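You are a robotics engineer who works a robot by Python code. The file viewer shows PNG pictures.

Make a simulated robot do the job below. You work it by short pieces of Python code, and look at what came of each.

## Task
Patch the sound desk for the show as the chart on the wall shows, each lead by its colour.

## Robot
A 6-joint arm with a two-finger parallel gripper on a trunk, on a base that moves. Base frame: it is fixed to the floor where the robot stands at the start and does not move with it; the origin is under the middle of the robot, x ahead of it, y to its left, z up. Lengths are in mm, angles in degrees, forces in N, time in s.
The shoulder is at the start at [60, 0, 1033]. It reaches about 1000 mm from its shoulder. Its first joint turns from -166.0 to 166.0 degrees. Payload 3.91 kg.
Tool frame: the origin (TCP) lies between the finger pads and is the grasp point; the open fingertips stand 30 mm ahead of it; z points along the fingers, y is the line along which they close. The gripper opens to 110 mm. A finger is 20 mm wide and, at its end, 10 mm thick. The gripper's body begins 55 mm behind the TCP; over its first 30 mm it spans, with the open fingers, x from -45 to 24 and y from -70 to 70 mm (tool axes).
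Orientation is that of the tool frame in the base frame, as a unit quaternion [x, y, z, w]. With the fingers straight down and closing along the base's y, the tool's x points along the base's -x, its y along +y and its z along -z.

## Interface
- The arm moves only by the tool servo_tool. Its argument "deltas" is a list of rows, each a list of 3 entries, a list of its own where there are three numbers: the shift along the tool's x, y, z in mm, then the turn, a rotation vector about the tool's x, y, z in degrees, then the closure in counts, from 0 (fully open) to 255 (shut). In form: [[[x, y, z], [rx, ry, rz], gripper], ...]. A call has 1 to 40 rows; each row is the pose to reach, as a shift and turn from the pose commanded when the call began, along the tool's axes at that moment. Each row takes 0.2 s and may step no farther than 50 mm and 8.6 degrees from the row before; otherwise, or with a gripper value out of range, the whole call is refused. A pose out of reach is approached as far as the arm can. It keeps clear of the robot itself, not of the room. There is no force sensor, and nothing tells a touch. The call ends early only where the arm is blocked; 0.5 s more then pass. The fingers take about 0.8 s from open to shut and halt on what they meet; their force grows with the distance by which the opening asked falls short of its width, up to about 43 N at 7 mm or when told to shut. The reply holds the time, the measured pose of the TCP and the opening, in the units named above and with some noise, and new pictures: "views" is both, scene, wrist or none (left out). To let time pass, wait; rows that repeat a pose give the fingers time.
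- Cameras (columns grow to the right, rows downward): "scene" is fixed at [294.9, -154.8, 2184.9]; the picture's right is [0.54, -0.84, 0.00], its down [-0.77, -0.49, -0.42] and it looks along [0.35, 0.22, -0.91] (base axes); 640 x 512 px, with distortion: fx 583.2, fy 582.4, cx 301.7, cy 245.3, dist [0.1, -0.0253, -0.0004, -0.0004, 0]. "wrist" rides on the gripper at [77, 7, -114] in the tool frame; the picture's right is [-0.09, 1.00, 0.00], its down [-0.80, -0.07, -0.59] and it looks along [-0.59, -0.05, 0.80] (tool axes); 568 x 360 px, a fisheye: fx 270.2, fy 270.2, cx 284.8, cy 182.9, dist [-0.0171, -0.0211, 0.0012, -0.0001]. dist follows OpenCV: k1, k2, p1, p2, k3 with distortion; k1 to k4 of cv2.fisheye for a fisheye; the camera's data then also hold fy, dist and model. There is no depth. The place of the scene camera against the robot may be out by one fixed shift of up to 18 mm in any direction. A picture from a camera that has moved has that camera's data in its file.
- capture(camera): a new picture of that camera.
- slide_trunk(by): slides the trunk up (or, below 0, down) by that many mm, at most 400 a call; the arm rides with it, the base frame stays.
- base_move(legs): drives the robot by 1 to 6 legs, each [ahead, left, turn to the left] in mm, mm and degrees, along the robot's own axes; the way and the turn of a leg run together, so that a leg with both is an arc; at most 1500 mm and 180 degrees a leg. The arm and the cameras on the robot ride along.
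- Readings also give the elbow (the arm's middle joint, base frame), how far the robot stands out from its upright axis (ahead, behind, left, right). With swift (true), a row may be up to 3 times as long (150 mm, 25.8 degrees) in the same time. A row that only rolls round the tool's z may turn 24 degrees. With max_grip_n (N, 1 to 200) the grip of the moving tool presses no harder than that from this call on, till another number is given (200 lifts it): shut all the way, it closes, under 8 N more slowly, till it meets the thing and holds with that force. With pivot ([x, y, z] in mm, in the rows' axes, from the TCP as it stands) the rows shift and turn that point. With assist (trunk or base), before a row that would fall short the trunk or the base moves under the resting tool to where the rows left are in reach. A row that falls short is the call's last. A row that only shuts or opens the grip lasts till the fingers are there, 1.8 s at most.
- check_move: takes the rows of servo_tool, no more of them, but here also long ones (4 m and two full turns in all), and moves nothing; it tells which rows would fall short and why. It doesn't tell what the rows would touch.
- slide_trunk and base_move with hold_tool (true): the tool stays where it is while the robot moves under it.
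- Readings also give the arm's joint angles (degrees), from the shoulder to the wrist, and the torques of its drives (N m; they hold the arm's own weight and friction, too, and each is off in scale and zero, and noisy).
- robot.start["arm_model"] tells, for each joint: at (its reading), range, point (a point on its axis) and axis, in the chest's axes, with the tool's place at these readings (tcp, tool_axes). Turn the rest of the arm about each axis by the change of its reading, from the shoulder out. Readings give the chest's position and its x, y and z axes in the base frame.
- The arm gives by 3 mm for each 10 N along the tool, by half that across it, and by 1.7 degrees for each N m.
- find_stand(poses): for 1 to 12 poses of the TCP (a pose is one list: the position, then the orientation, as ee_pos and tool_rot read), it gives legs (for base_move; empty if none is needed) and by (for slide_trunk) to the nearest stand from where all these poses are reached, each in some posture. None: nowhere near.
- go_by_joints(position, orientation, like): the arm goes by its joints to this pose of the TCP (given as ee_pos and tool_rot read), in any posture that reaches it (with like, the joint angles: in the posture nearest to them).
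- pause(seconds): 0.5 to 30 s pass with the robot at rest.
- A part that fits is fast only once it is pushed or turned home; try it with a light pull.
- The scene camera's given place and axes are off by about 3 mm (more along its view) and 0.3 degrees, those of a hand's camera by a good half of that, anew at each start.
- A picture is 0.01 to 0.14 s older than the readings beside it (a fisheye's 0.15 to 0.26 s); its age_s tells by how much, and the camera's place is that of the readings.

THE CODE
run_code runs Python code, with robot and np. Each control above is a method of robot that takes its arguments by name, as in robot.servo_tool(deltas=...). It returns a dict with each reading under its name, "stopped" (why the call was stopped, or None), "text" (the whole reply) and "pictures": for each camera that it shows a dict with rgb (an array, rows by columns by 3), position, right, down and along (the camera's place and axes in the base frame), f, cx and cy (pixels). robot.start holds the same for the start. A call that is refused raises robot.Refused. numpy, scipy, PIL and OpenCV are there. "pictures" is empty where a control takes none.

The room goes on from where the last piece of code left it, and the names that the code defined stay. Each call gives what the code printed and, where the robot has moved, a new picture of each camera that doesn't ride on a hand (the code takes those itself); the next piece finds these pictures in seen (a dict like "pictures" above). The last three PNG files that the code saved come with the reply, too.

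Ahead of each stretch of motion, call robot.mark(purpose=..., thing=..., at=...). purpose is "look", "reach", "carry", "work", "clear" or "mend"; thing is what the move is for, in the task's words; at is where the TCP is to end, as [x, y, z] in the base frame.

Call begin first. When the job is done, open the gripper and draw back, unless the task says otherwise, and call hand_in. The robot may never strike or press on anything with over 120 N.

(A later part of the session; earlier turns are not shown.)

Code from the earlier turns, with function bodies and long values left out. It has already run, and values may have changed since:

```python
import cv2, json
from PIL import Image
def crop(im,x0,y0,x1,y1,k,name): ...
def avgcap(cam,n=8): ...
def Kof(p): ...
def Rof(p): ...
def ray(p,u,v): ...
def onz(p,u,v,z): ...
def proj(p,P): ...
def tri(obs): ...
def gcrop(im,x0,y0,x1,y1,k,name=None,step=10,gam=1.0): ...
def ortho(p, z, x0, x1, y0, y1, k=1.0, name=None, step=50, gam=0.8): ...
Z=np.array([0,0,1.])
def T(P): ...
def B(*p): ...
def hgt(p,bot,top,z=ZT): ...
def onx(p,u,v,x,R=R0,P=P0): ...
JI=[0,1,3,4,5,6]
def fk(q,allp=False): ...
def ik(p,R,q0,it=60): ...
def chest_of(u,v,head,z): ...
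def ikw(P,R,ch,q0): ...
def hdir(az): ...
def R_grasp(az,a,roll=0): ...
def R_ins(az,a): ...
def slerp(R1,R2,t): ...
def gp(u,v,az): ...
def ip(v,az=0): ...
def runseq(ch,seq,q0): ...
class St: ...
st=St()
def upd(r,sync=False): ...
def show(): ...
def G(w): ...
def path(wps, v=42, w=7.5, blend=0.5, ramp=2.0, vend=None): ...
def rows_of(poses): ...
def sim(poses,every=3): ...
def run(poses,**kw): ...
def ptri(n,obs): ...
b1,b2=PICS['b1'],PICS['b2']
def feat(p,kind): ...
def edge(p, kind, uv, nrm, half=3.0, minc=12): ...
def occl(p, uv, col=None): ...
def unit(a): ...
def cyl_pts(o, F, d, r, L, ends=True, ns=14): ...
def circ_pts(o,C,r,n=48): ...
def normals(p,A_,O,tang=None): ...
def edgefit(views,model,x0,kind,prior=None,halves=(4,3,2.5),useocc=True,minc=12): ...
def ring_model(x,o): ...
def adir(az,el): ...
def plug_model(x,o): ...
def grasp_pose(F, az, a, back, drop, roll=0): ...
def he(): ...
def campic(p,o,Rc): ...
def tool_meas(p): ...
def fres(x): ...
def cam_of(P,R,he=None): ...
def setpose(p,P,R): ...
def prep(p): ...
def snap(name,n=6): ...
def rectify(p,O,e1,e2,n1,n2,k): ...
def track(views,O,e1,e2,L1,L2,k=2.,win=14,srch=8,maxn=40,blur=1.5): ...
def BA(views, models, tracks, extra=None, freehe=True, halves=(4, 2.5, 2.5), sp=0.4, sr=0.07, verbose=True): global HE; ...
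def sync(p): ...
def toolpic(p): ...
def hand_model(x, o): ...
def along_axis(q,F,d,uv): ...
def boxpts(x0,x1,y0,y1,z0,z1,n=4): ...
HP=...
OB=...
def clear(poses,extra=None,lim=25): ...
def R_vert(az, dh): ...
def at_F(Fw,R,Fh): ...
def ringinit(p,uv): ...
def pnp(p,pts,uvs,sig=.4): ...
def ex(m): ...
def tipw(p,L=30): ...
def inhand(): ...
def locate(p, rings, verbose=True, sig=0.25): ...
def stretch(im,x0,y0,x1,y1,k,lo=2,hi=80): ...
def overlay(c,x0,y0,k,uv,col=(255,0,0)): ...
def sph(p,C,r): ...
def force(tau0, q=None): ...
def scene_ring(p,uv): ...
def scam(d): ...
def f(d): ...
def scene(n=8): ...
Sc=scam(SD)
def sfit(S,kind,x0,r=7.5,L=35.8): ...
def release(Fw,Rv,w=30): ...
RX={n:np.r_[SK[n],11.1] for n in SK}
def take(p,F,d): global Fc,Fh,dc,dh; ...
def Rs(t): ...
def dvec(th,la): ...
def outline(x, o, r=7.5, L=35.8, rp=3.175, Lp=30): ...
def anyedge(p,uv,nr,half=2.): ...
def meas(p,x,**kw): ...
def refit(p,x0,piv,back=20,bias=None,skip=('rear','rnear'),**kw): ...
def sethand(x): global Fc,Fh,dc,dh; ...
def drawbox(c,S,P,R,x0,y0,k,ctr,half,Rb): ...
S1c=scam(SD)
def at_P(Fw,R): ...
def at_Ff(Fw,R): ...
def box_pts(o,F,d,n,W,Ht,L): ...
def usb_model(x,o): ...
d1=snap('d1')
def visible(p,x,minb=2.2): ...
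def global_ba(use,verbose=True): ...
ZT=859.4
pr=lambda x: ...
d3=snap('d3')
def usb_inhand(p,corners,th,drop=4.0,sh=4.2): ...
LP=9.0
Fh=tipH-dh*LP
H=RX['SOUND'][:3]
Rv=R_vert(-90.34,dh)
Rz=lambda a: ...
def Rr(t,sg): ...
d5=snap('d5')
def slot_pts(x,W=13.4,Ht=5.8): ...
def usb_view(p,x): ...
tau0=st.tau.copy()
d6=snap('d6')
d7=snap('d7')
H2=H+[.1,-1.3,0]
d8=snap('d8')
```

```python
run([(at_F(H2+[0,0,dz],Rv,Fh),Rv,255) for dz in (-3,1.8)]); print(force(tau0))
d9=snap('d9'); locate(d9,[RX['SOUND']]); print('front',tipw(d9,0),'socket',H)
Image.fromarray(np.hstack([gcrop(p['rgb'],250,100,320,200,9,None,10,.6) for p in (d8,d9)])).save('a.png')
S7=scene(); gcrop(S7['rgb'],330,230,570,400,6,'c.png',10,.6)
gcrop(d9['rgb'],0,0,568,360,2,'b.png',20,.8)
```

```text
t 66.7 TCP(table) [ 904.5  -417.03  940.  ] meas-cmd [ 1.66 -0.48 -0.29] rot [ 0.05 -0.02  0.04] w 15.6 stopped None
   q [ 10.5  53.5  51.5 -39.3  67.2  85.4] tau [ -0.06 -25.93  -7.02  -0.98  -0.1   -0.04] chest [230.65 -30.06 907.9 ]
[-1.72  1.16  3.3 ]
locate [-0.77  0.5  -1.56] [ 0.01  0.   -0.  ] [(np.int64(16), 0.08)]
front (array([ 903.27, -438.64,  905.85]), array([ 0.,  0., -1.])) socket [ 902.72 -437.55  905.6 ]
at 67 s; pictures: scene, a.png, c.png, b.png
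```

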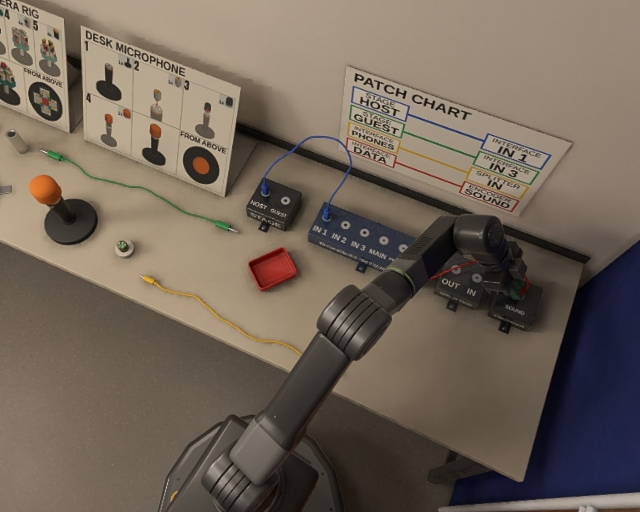

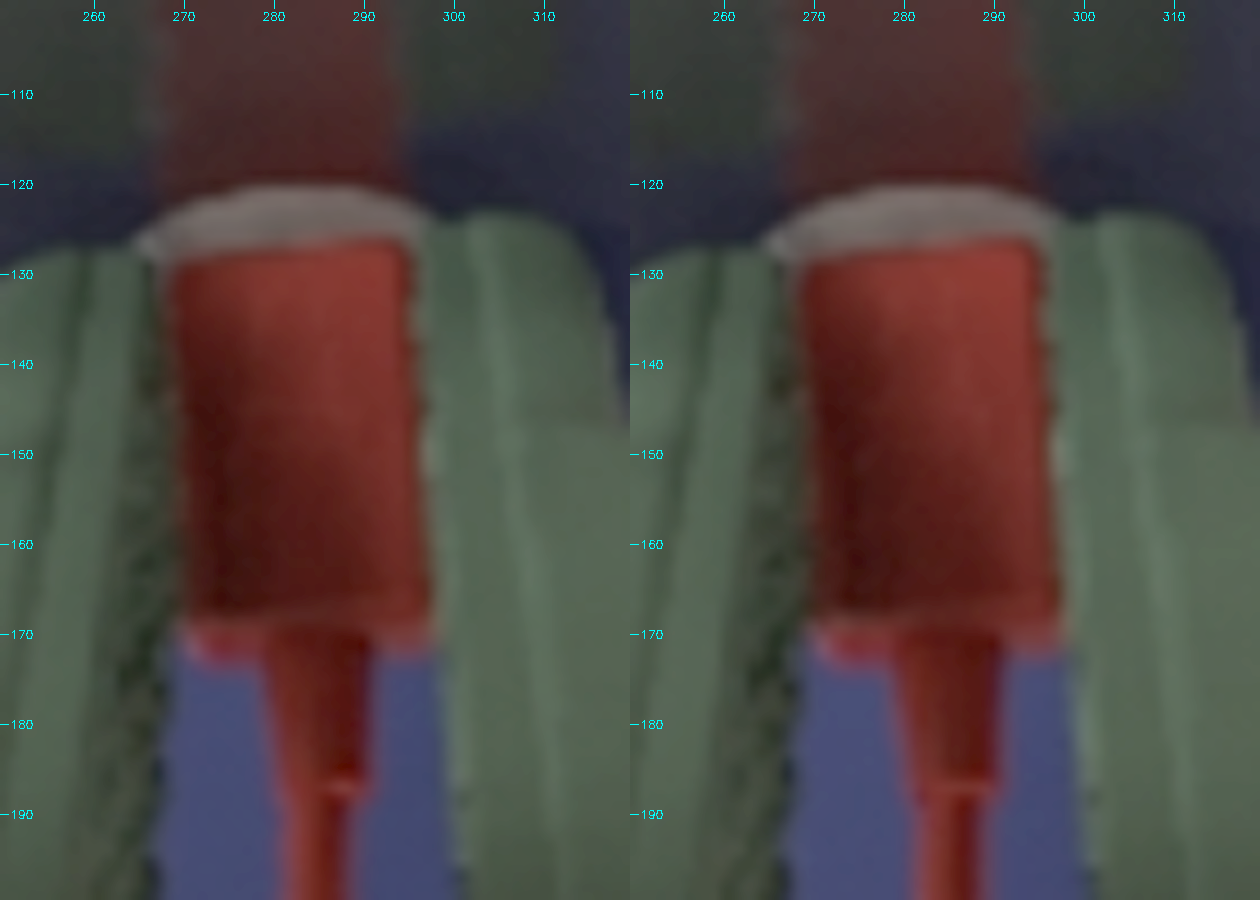

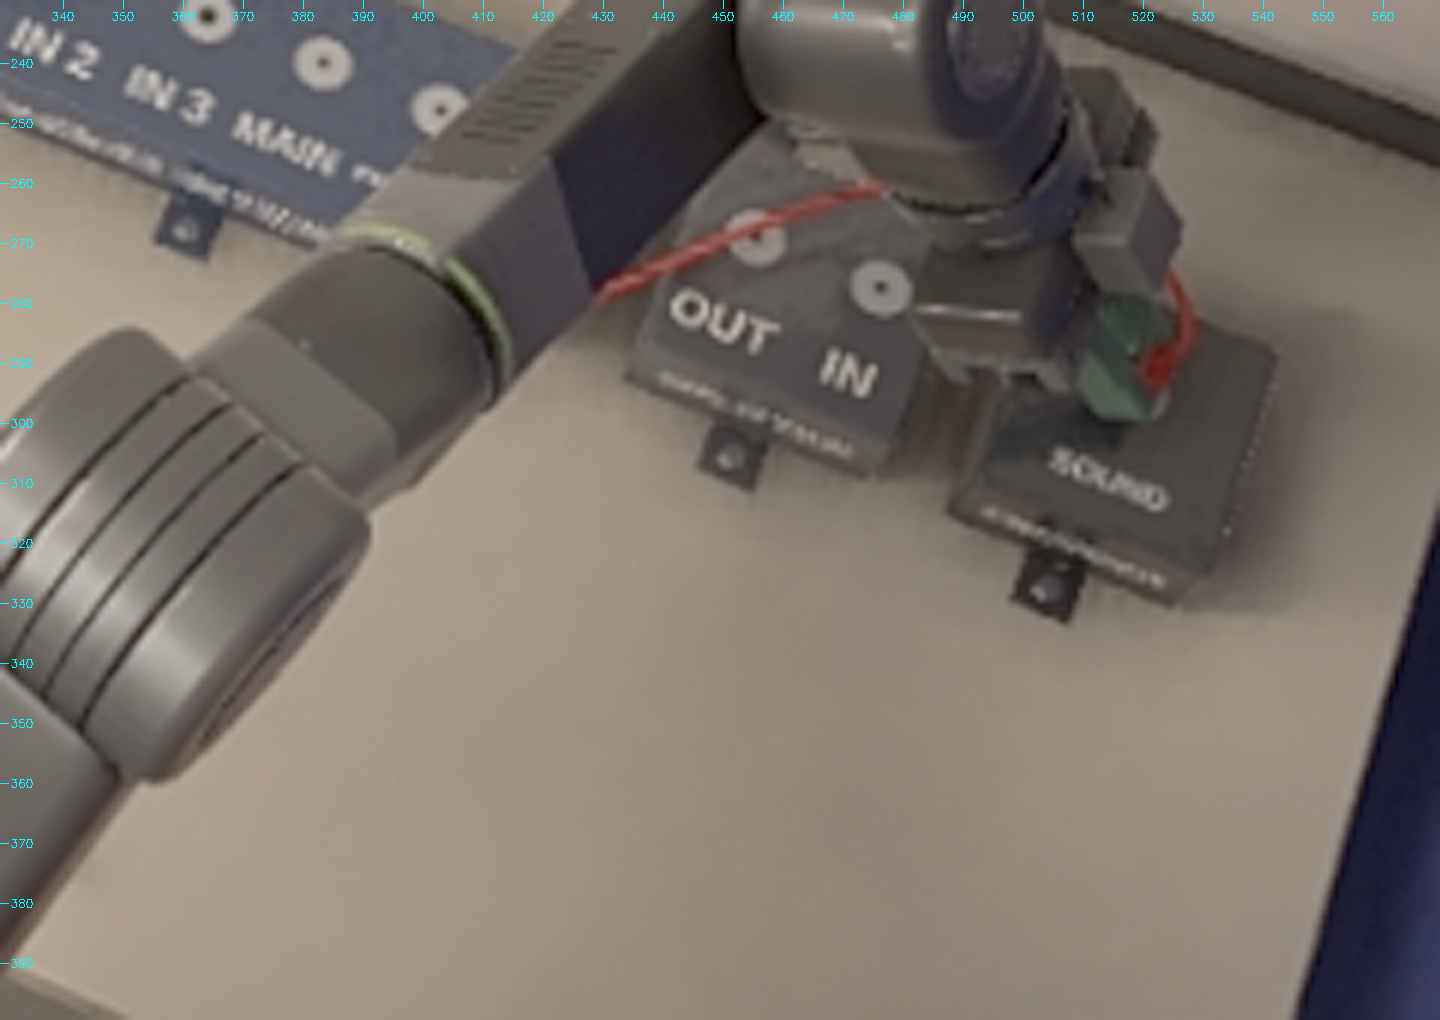

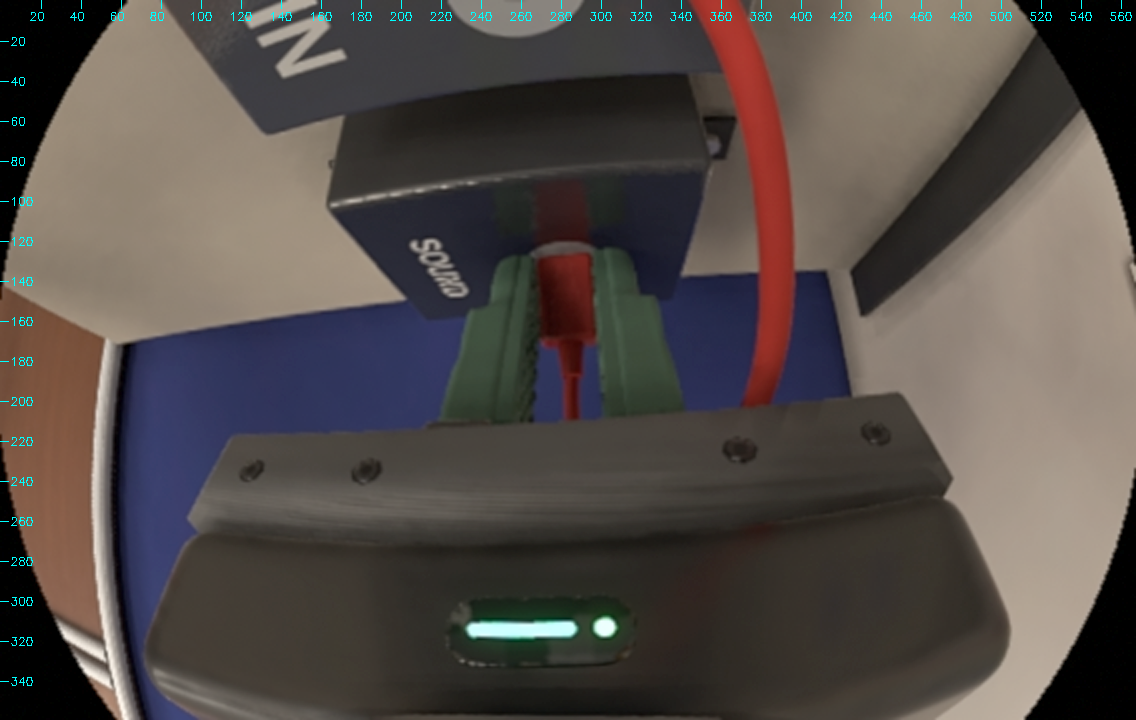

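```python
run([(at_F(H2+[0,0,4.3],Rv,Fh),Rv,255)]); print(force(tau0))
d10=snap('d10')
Image.fromarray(np.hstack([gcrop(p['rgb'],250,100,320,200,9,None,10,.6) for p in (d9,d10)])).save('a.png')
rel=release(H2+[0,0,1.5],Rv,28)
_sv=(st.Pc,st.Rc,st.g); st.Pc,st.Rc,st.g=rel[-1]
Rn=R_grasp(120,42)
ps=path([(st.Pc+B(0,45,55),slerp(Rv,Rn,.04),None,28),(B(850,-310,1045),slerp(Rv,Rn,.5),G(34)),(B(790,-245,1020),Rn)])
st.Pc,st.Rc,st.g=_sv
sim(ps); clear(ps[2:])
```

```text
t 67.2 TCP(table) [ 904.47 -417.33  940.1 ] meas-cmd [ 1.62 -0.77 -2.69] rot [ 0.53 -0.13  0.33] w 15.6 stopped None
   q [ 10.6  53.3  51.5 -38.8  67.2  85.1] tau [  0.77 -30.52  -9.04  -2.03   0.48  -0.1 ] chest [231.28 -30.65 907.9 ]
[ 0.64  1.08 -3.24]
   0 [ 903. -412.  945.] [ 10.  53.  52. -39.  68.  85.] e0.0
   3 [ 898. -369.  996.] [  8.  48.  48. -31.  77.  78.] e0.0
   6 [ 870. -334. 1025.] [ 10.  46.  41. -13.  92.  63.] e0.0
   9 [ 841. -300. 1037.] [ 13.  46.  36.   3. 107.  53.] e0.0
   12 [ 810. -267. 1028.] [ 16.  47.  36.  19. 119.  48.] e0.0
   15 [ 790. -245. 1020.] [ 17.  48.  38.  29. 126.  46.] e0.0
clear {}
at 67 s; pictures: scene, a.png
```

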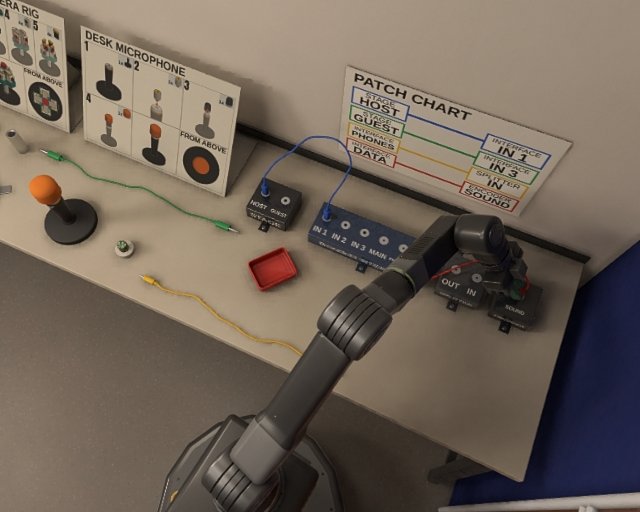

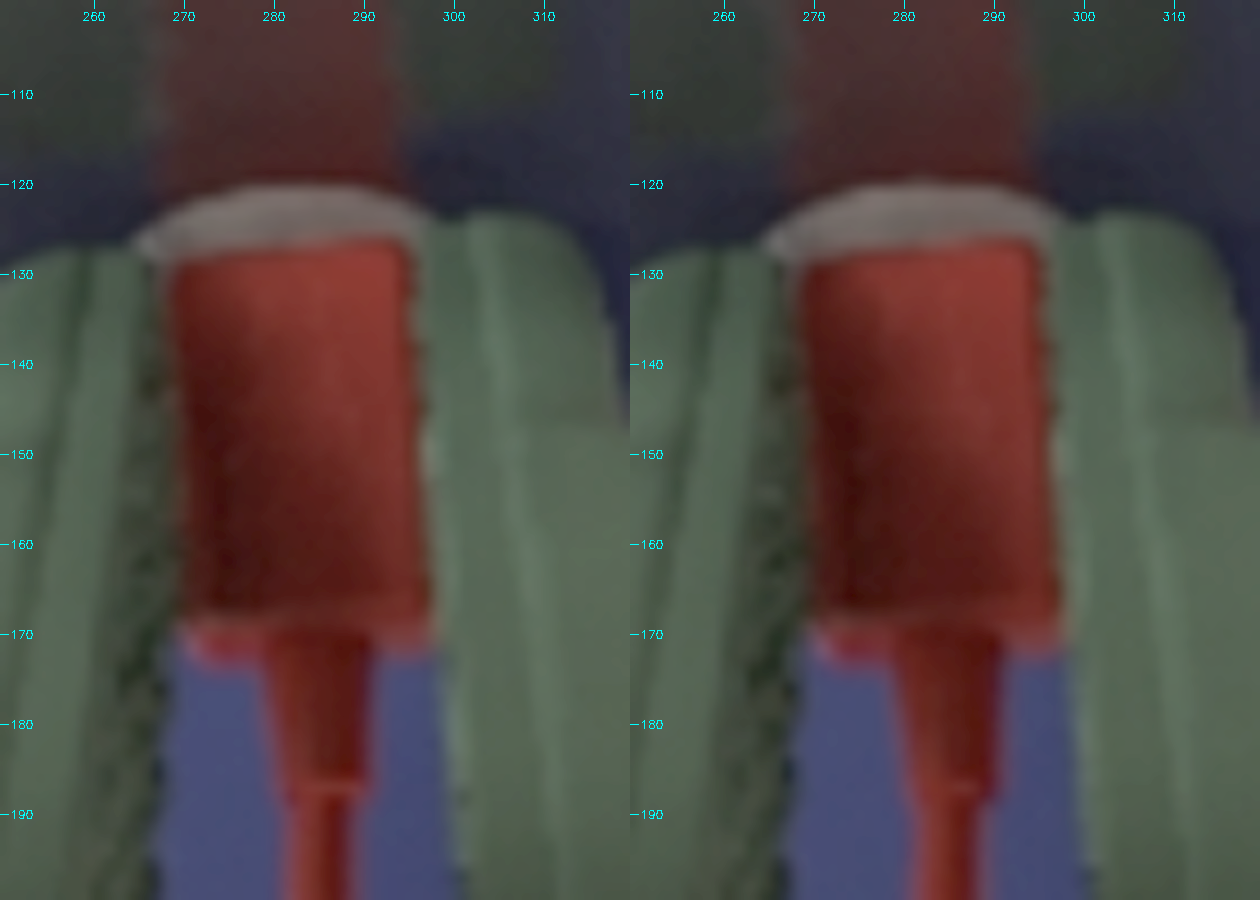

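```python
_sv=(st.Pc,st.Rc,st.g); st.Pc,st.Rc,st.g=rel[-1]
ps=path([(st.Pc+B(0,45,55),slerp(Rv,Rn,.04),None,28),(B(850,-305,1030),slerp(Rv,Rn,.4),G(34)),(B(785,-225,1000),slerp(Rv,Rn,.76))])
st.Pc,st.Rc,st.g=_sv
sim(ps); clear(ps[2:])
q=st.q.copy()
for P,R,g in ps: q,e=ikw(P,R,st.ch,q)
assert q[5]<112
robot.mark(purpose='clear',thing='red plug in encoder SOUND',at=ps[3][0].round().tolist())
run(rel+ps[:4])
robot.mark(purpose='reach',thing='red lead, second plug',at=B(745,-180,887).round().tolist())
run(ps[4:])
e1=snap('e1'); gcrop(e1['rgb'],0,0,568,360,2,'a.png',20,.8)
```

```text
0 [ 903. -412.  945.] [ 10.  53.  52. -39.  68.  85.] e0.0
   3 [ 896. -366.  996.] [  7.  48.  49. -31.  77.  78.] e0.0
   6 [ 860. -317. 1020.] [  9.  44.  46. -13.  90.  64.] e0.0
   9 [ 816. -263. 1014.] [ 11.  41.  49.   4. 100.  55.] e0.0
   12 [ 785. -225. 1000.] [ 12.  39.  53.  15. 106.  50.] e0.0
clear {}
t 69.0 TCP(table) [ 897.11 -365.93  994.5 ] meas-cmd [ 1.13 -0.17 -1.56] rot [-0.08 -0.25  0.42] w 27.9 stopped None
   q [  7.6  48.2  48.9 -31.2  76.   78. ] tau [  0.11 -26.68  -7.72  -1.33   0.19  -0.09] chest [230.82 -30.29 908.1 ]
t 71.4 TCP(table) [ 784.99 -227.    999.2 ] meas-cmd [-0.01 -2.   -0.8 ] rot [-0.   -0.11  0.45] w 34.7 stopped None
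   q [ 11.9  39.7  53.   14.6 105.6  49.5] tau [ -0.11 -22.55  -7.74  -0.66   0.63  -0.04] chest [230.04 -31.6  907.5 ]
at 71 s; pictures: scene, a.png
```

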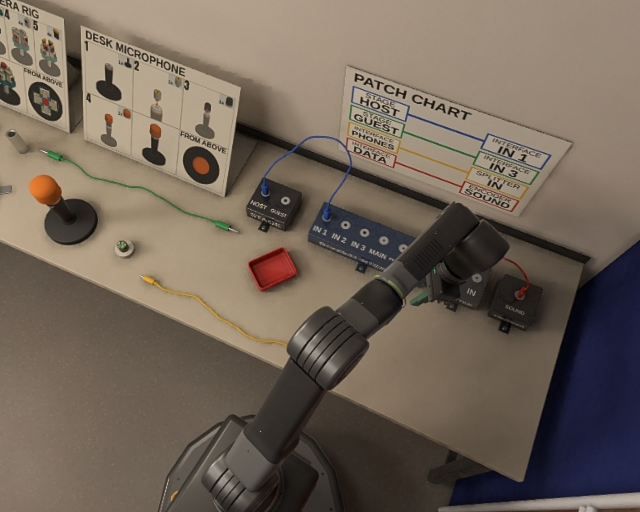

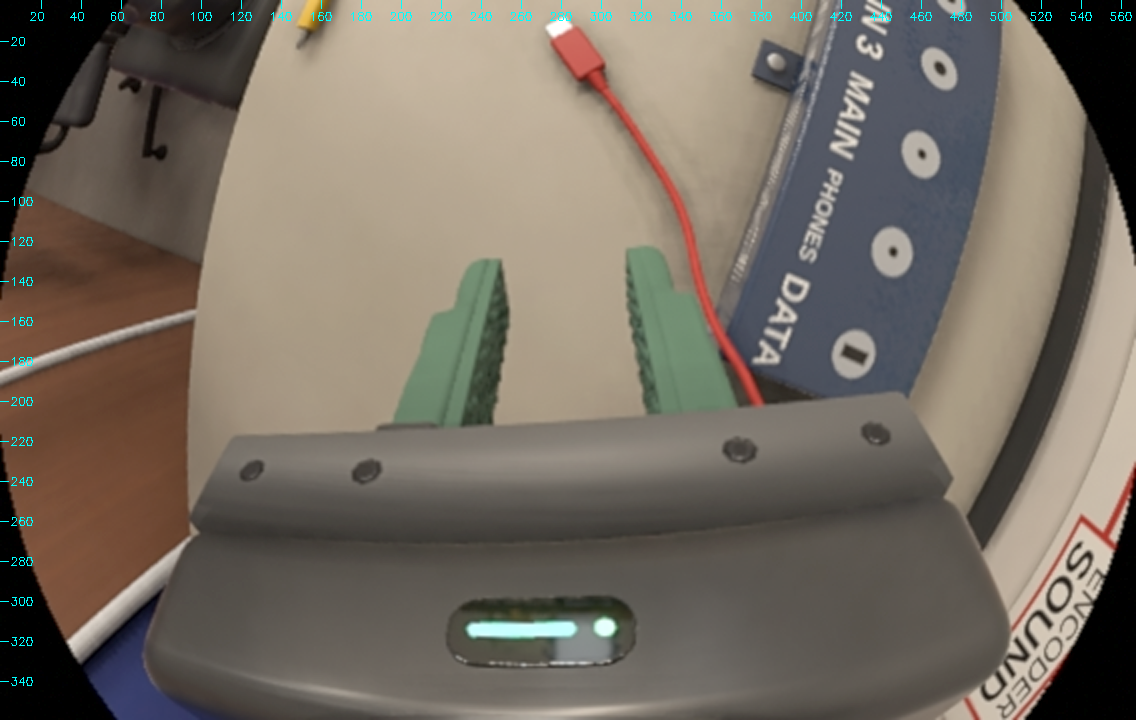

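```python
locate(e1,[RX[n] for n in ('DATA','PHONES','MAIN','IN3')])
Fr=T(onz(e1,281.5,16,864)); Rr=T(onz(e1,295.5,36.5,864)); az=np.degrees(np.arctan2(*(Fr-Rr)[[1,0]])); print(Fr,Rr,az)
pr=lambda x:[(x[2]-x[7]/2-ZT)*10,x[4]*5,(x[7]-8)*2,x[8]*5]
xr,info,_=edgefit([e1],usb_model,np.r_[Fr[:2],863.4,az,0,16.3,26.9,8,0],'red',prior=pr,halves=(3,2.5,2)); print(xr,info)
gcrop(e1['rgb'],260,0,320,60,16,'a.png',10,.8)
for A_ in (42,52):
    Pg,Rg=grasp_pose(B(xr[:3]),xr[3],A_,16.5,3)
    for dz in (0,100,200):
        ch=(st.ch[0]+Z*dz,st.ch[1]); print(A_,dz,[ikw(Pg+Z*h,Rg,ch,st.q)[0][JI].round(0) for h in (42,0)])
print('cable',[T(onz(e1,*uv,862)) for uv in ((305,48),(325,75),(341,105))])
```

```text
locate [-0.62  1.2  -0.  ] [ 0.01  0.1  -0.01] [(np.int64(48), 0.06), (np.int64(48), 0.05), (np.int64(48), 0.13), (np.int64(48), 0.11)]
[ 726.84 -105.79  864.  ] [ 747.78 -123.94  864.  ] 139.08354905791586
[ 727.61 -107.05  863.4   140.63   -0.     16.41   25.58    8.      0.  ] [(32, 0.04)]
42 0 [array([  3.,  44.,  62.,  20., 111.,  29.]), array([  3.,  47.,  64.,  19., 106.,  28.])]
42 100 [array([  3.,  51.,  67.,  19., 100.,  25.]), array([ 3., 55., 68., 19., 96., 24.])]
42 200 [array([ 3., 60., 68., 19., 90., 22.]), array([ 3., 65., 67., 19., 87., 21.])]
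52 0 [array([  5.,  49.,  57.,  24., 120.,  30.]), array([  5.,  52.,  59.,  23., 116.,  28.])]
52 100 [array([  5.,  56.,  61.,  22., 110.,  25.]), array([  5.,  60.,  61.,  22., 106.,  24.])]
52 200 [array([  5.,  66.,  61.,  21., 101.,  22.]), array([ 5., 70., 60., 21., 98., 21.])]
cable [array([ 760.39, -132.39,  862.  ]), array([ 787.83, -152.67,  862.  ]), array([ 812.33, -175.71,  862.  ])]
at 71 s; pictures: a.png
```

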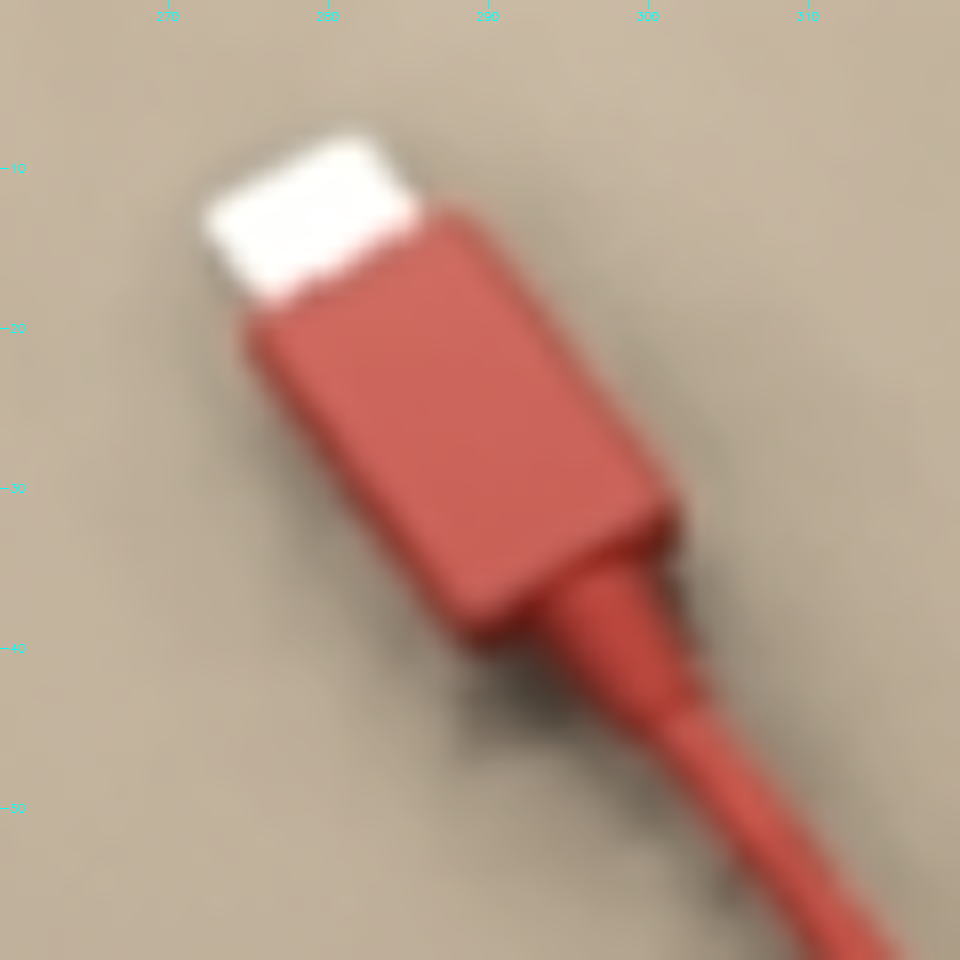

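```python
def arm_frames(P,R,ch,q0):
    q,e=ikw(P,R,ch,q0); _,_,pts,axs=fk(q,True); W=ch[1]@pts[4]+ch[0]
    return q,W,ch[1]@axs[3],ch[1]@axs[4]     # wrist centre, forearm direction, wrist pitch axis
def circle3(C,ax,r,n=40):
    e1=unit(np.cross(ax,[.1,.2,1])); e2=np.cross(ax,e1); a=np.arange(n)*2*np.pi/n; return C+r*(np.cos(a)[:,None]*e1+np.sin(a)[:,None]*e2)
outs=[]
for S,p,q0,box in ((S7,d9,[10,53,0,51,-39,67,85],(380,195,540,310)),(S1c,b1,[7,39,0,43,38,105,84],(360,150,520,265))):
    q,W,f,a6=arm_frames(p['Pt'],p['Rt'],st.ch,q0); print(T(W),T(f),T(a6))
    c=gcrop(S['rgb'],*box,5,None,10,.55)
    for off,r,col in ((0,40,(255,0,0)),(-40,40,(0,255,0)),(40,35,(0,255,255)),(80,30,(255,255,0)),(-80,30,(255,0,255))): overlay(c,box[0],box[1],5,proj(S,circle3(W+a6*off,a6,r)),col)
    outs.append(c)
Image.fromarray(np.hstack(outs)).save('a.png')
```

```text
[ 903.59 -290.85 1100.84] [ 0.92 -0.3  -0.26] [ 0.08  0.79 -0.61]
[ 862.07 -237.49 1235.11] [ 0.96 -0.24  0.15] [0.1  0.78 0.61]
at 71 s; pictures: a.png
```

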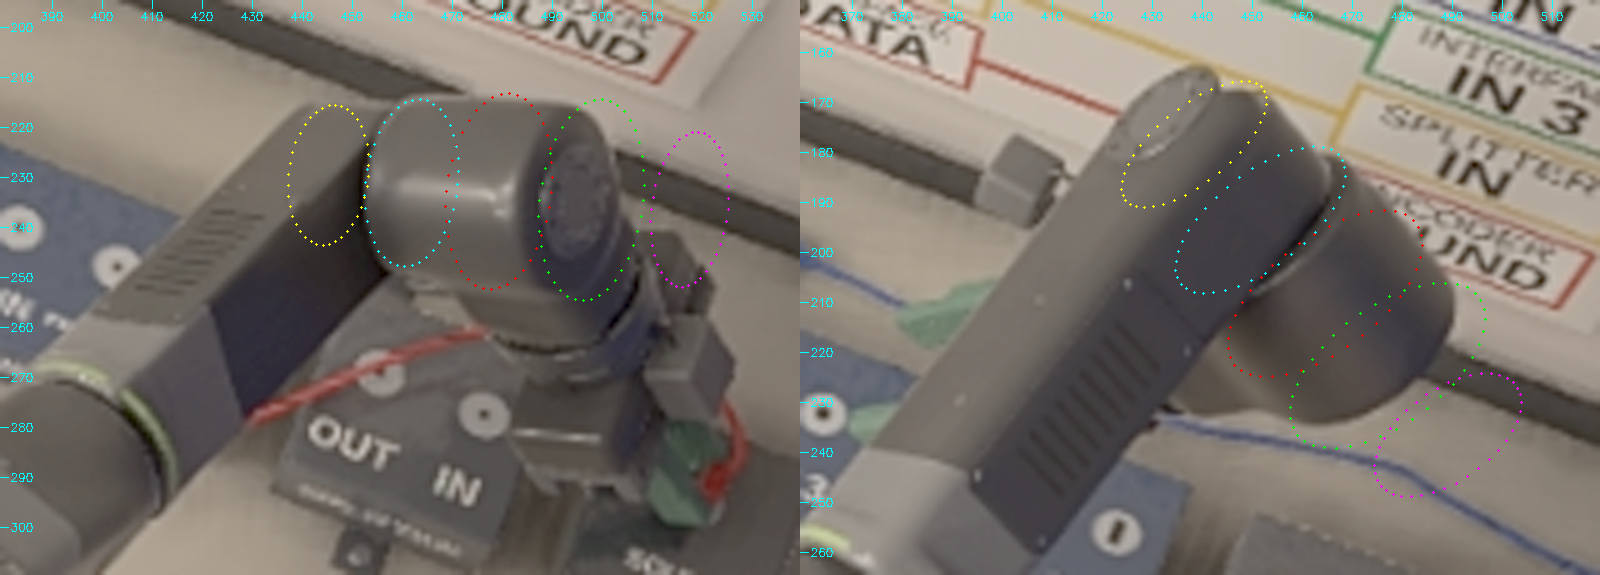

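```python
def gp(u,v,az,A): return grasp_pose(B(u,v,864),az,A,17,3)
def ip(v,az,A): R=R_vert(az,dvec(A,0)); return (B(904,v,925)-R@np.array([-8,0,27.]),R)
gF=T(onz(Sc,229,227,867)); gL=T(onz(Sc,47.5,152.5,867)); yF=T(onz(Sc,337,372.5,865)); yL=T(onz(Sc,143.5,278,865)); print(gF,gL,yF,yL)
seq=[('rl',gp(727,-107,140,52)),('DATA',ip(-208,-90,52)),('mid',ip(100,0,48)),('gr',gp(gF[0],gF[1],-90,45)),('IN3',ip(-58,-25,45)),('gl',gp(810,350,95,45)),('GUEST',ip(154,-10,45)),
     ('yr',gp(yF[0],yF[1],-90,50)),('IN',ip(-338,10,50)),('yl',gp(680,0,110,50)),('PH',ip(-158,20,50))]
for dz in (0,80):
    print(dz); runseq((st.ch[0]+Z*dz,st.ch[1]),seq,st.q)
```

```text
[798.12 259.81 867.  ] [796.55 791.16 867.  ] [ 574.49 -129.51  865.  ] [592.41 383.11 865.  ]
0
  rl     [  5.  52.  59.  24. 116.  28.] e 0.0 min6 999 max5 0 max7 0 elbow [ 589. -107. 1213.]
  DATA   [-10.  47.  64. -39.  76. 105.] e 0.0 min6 76 max5 39 max7 105 elbow [ 568.  -26. 1239.]
  mid    [-30.  31.  94. -46.  21.  61.] e 0.0 min6 21 max5 46 max7 99 elbow [ 455.   28. 1302.]
  gr     [-55.  62.  45. -30. 107. -42.] e 0.0 min6 39 max5 30 max7 42 elbow [ 528.  222. 1156.]
  IN3    [-18.  31.  98. -66.  27.  89.] e 0.0 min6 27 max5 66 max7 89 elbow [ 464.  -10. 1303.]
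  gl     [-34.  45.  64.  48.  62.  90.] e 0.0 min6 41 max5 48 max7 91 elbow [ 531.   78. 1247.]
  GUEST  [-38.  35.  91. -61.  32.  88.] e 0.0 min6 32 max5 61 max7 91 elbow [ 466.   62. 1290.]
  yr     [-36.  21. 127. -46.  69. -30.] e 0.0 min6 40 max5 46 max7 53 elbow [ 387.   11. 1326.]
  IN     [ 22.  39.  65.  34.  48. -56.] e 0.0 min6 48 max5 42 max7 56 elbow [ 494. -156. 1271.]
  yl     [ 4. 36. 85. 41. 90. 47.] e 0.0 min6 56 max5 41 max7 47 elbow [ 498.  -81. 1285.]
  PH     [  6.  32.  78.  33.  41. -54.] e 0.0 min6 41 max5 35 max7 54 elbow [ 469.  -84. 1299.]
80
  rl     [  5.  58.  61.  22. 108.  25.] e 0.0 min6 999 max5 0 max7 0 elbow [ 621. -114. 1256.]
  DATA   [-10.  52.  69. -42.  68. 112.] e 0.0 min6 68 max5 42 max7 112 elbow [ 596.  -26. 1293.]
  mid    [-25.  38. 101. -90.  11. 103.] e 0.0 min6 11 max5 90 max7 106 elbow [ 508.   27. 1355.]
  gr     [-55.  67.  48. -29. 100. -38.] e 0.0 min6 28 max5 35 max7 42 elbow [ 542.  238. 1203.]
  IN3    [-13.  38. 103. -95.  21. 119.] e 0.0 min6 21 max5 95 max7 119 elbow [ 516.  -17. 1356.]
  gl     [-33.  52.  67.  53.  56.  82.] e 0.0 min6 31 max5 53 max7 85 elbow [ 566.   92. 1294.]
  GUEST  [-35.  42.  96. -83.  26. 111.] e 0.0 min6 26 max5 83 max7 111 elbow [ 511.   74. 1342.]
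  yr     [-34.  35. 130. -54.  58. -15.] e 0.0 min6 30 max5 54 max7 68 elbow [ 475.   53. 1368.]
  IN     [ 23.  45.  69.  39.  41. -65.] e 0.0 min6 41 max5 49 max7 65 elbow [ 523. -175. 1326.]
  yl     [ 4. 45. 87. 41. 82. 40.] e 0.0 min6 47 max5 41 max7 40 elbow [ 551.  -92. 1329.]
  PH     [  7.  38.  81.  42.  33. -64.] e 0.0 min6 33 max5 42 max7 64 elbow [ 511.  -97. 1355.]
at 71 s; pictures: none, as the robot has not moved
```

```python
r=robot.slide_trunk(by=70,hold_tool=True); upd(r,True); show()
A=52
Pg,Rg=grasp_pose(B(xr[:3]),xr[3],A,16.5,3)
OB['sound plug']=(890,915,-450,-425,905,960); OB['in1 plug']=(895,915,32,52,905,960); OB['host plug']=(897,917,200,220,905,960)
ps=path([(Pg-hdir(xr[3])*14+Z*55,Rg,G(32)),(Pg-hdir(xr[3])*8+Z*36,Rg,None,20)]); sim(ps,2); clear(ps+[(Pg,Rg)])
assert ikw(*ps[-1][:2],st.ch,st.q)[0][5]<114.5
run(ps)
e2=snap('e2'); locate(e2,[RX[n] for n in RX if visible(e2,RX[n]) and n not in ('IN1','HOST','SOUND')])
print(edgefit([e2],usb_model,xr,'red',prior=pr,halves=(4,2.5,2))[:2])
print(edgefit([e1,e2],usb_model,xr,'red',prior=lambda x:[(x[7]-8)*3],halves=(4,2.5,2))[:2])
gcrop(e2['rgb'],0,0,568,360,2,'a.png',20,.8)
Image.fromarray(np.hstack([gcrop(p['rgb'],250,105,320,205,9,None,10,.7) for p in (d1,e2)])).save('b.png')
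```

```text
t 73.2 TCP(table) [ 784.29 -227.72  997.6 ] meas-cmd [0. 0. 0.] rot [0. 0. 0.] w 34.7 stopped None
   q [11.9 42.7 59.6 14.2 96.3 47.1] tau [ -0.27 -24.13  -7.44  -0.71   0.66  -0.02] chest [230.98 -31.42 977.1 ]
   0 [ 783. -224.  995.] [12. 43. 60. 15. 97. 46.] e0.0
   2 [ 778. -197.  979.] [ 10.  46.  59.  18. 103.  40.] e0.0
   4 [ 771. -166.  960.] [  8.  50.  58.  21. 110.  34.] e0.0
   6 [ 764. -138.  939.] [  6.  54.  57.  23. 115.  28.] e0.0
   8 [ 760. -134.  923.] [  5.  55.  59.  23. 113.  26.] e0.0
clear {('body', 'iface'): (2.1, 9), ('back', 'iface'): (10.4, 9), ('fing', 'table'): (0.9, 9)}
t 75.7 TCP(table) [ 760.39 -133.39  924.1 ] meas-cmd [0.33 0.29 1.35] rot [ 0.08 -0.08  0.03] w 32.7 stopped None
   q [  5.3  54.9  58.8  22.6 113.2  26.4] tau [ -0.22 -26.43  -5.47  -0.53   0.91  -0.06] chest [231.21 -31.15 977.1 ]
locate [0. 0. 0.] [0. 0. 0.] []
(array([ 726.38, -107.96,  863.4 ,  140.38,   -0.  ,   16.47,   25.48,    8.  ,    0.  ]), [(32, 0.07)])
(array([ 729.94, -110.38,  872.2 ,  140.68,   -4.18,   15.64,   24.34,    8.  ,    1.45]), [(32, 0.07), (32, 0.06)])
at 76 s; pictures: scene, a.png, b.png
```

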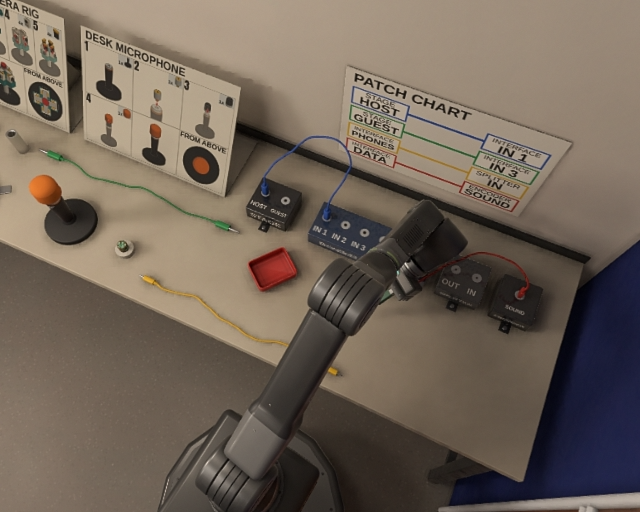

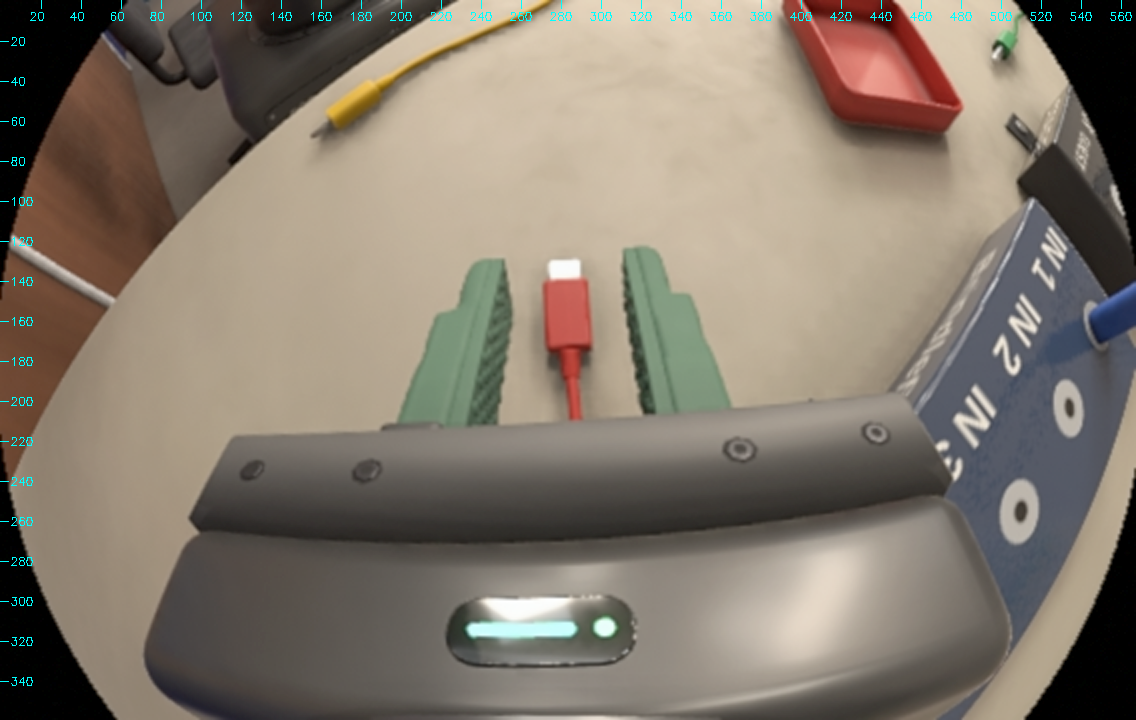

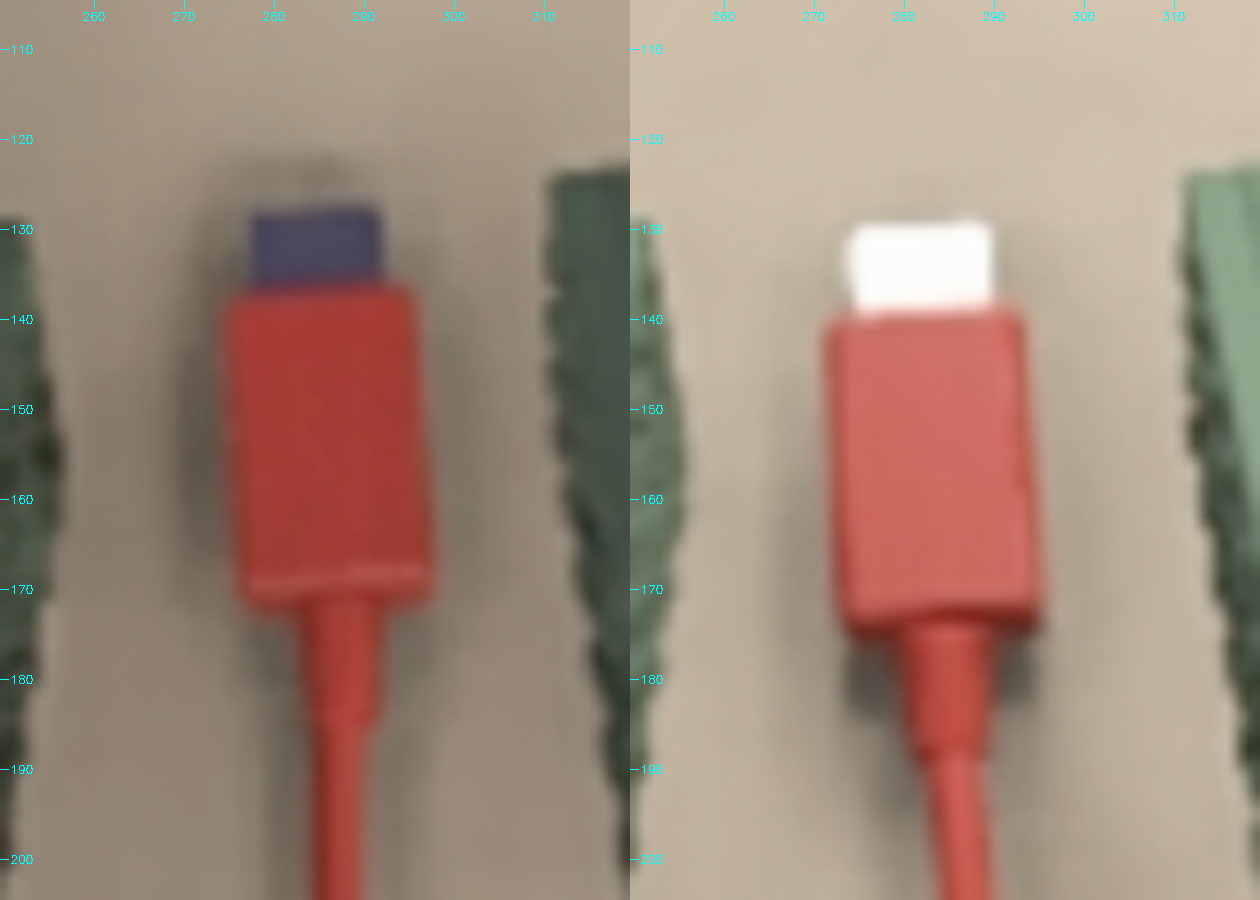

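```python
BODY=np.zeros((360,568),np.uint8); cv2.fillPoly(BODY,[np.array([(92,260),(115,215),(449,194),(478,239),(476,248),(490,262),(506,312),(505,335),(482,360),(90,360),(70,335),(72,305),(85,275)])],1)
def occl(p,uv,col=None):
    if p.get('occ') is None:
        im=p['rgb'].astype(np.float32); m=((im[...,1]-im[...,0]>6)&(im[...,1]-im[...,2]>6)).astype(np.uint8)
        if im.shape[0]==360: m[:105]=0; m|=BODY
        else: m[:]=0
        p['occ']=cv2.dilate(m,np.ones((5,5),np.uint8))
    h,w=p['occ'].shape; i=np.clip(np.round(uv).astype(int),0,[w-1,h-1]); return p['occ'][i[:,1],i[:,0]]>0
e2['occ']=None
locate(e2,[RX['IN2'],RX['IN3']])
xr2,info,_=edgefit([e2],usb_model,xr,'red',prior=pr,halves=(4,2.5,2)); print(xr2,info,xr)
q=toolpic(e2)
def tx(uv,x): r=ray(q,*uv); return q['position']+r*(x-q['position'][0])/r[0]
print([tx(uv,24) for uv in ((116,217),(448,196),(95,258),(476,240),(75,320),(503,315))])
HP['body']=np.r_[boxpts(-25,24,-60,60,-80,-55,5),boxpts(-45,-24,-18,18,-90,-55,3)]; HP['back']=boxpts(-25,30,-60,60,-135,-80,5)
for A_ in (52,50): clear([grasp_pose(B(xr2[:3]),xr2[3],A_,16.5,3)])
```

```text
locate [ 1.3   0.98 -0.23] [ 0.06  0.06 -0.04] [(np.int64(48), 0.06), (np.int64(48), 0.11)]
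[ 727.7  -106.93  863.4   140.34    0.     16.46   25.46    8.      0.  ] [(32, 0.07)] [ 727.61 -107.05  863.4   140.63   -0.     16.41   25.58    8.      0.  ]
[array([ 24.  , -53.6 , -56.38]), array([ 24.  ,  53.31, -56.83]), array([ 24.  , -53.06, -74.52]), array([ 24.  ,  53.81, -75.37]), array([ 24.  , -50.43, -96.26]), array([ 24.  ,  51.43, -98.55])]
clear {('body', 'iface'): (3.8, 0), ('back', 'iface'): (11.3, 0), ('fing', 'table'): (0.9, 0)}
clear {('body', 'iface'): (6.6, 0), ('back', 'iface'): (14.6, 0), ('fing', 'table'): (0.9, 0)}
at 76 s; pictures: none, as the robot has not moved
```

```python
sync(e2)
Pg,Rg=grasp_pose(B(xr2[:3])+adir(xr2[3],0)*.2,xr2[3],52,16.5,3.2)
run(path([(Pg-hdir(xr2[3])*2+Z*14,Rg,None,25),(Pg,Rg,None,14)])+[(Pg,Rg,255)])
e3=snap('e3'); print('readings',T(e3['Pm']),'target',T(Pg)); locate(e3,[RX['IN2'],RX['IN3']])
print('corners',[T(e3['Pt']+e3['Rt']@np.array([-10,y,30])) for y in (-8,8)])
gcrop(e3['rgb'],0,0,568,360,2,'a.png',20,.8)
Image.fromarray(np.hstack([gcrop(p['rgb'],250,100,320,200,9,None,10,.7) for p in (d3,e3)])).save('b.png')
```

```text
t 77.5 TCP(table) [ 753.44 -128.75  888.7 ] meas-cmd [-0.27 -0.25  2.15] rot [ 0.08 -0.08  0.32] w 15.6 stopped None
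   q [  5.2  57.2  61.3  22.1 108.8  24.6] tau [ -0.3  -26.35  -5.12  -0.57   0.97  -0.05] chest [231.31 -31.16 977.  ]
readings [ 753.62 -129.31  887.67] target [ 753.71 -128.49  886.55]
locate [ 0.06  0.44 -0.04] [0.06 0.05 0.01] [(np.int64(20), 0.11), (np.int64(48), 0.07)]
corners [array([ 735.1 , -123.88,  861.29]), array([ 745.24, -111.51,  861.33])]
at 78 s; pictures: scene, a.png, b.png
```

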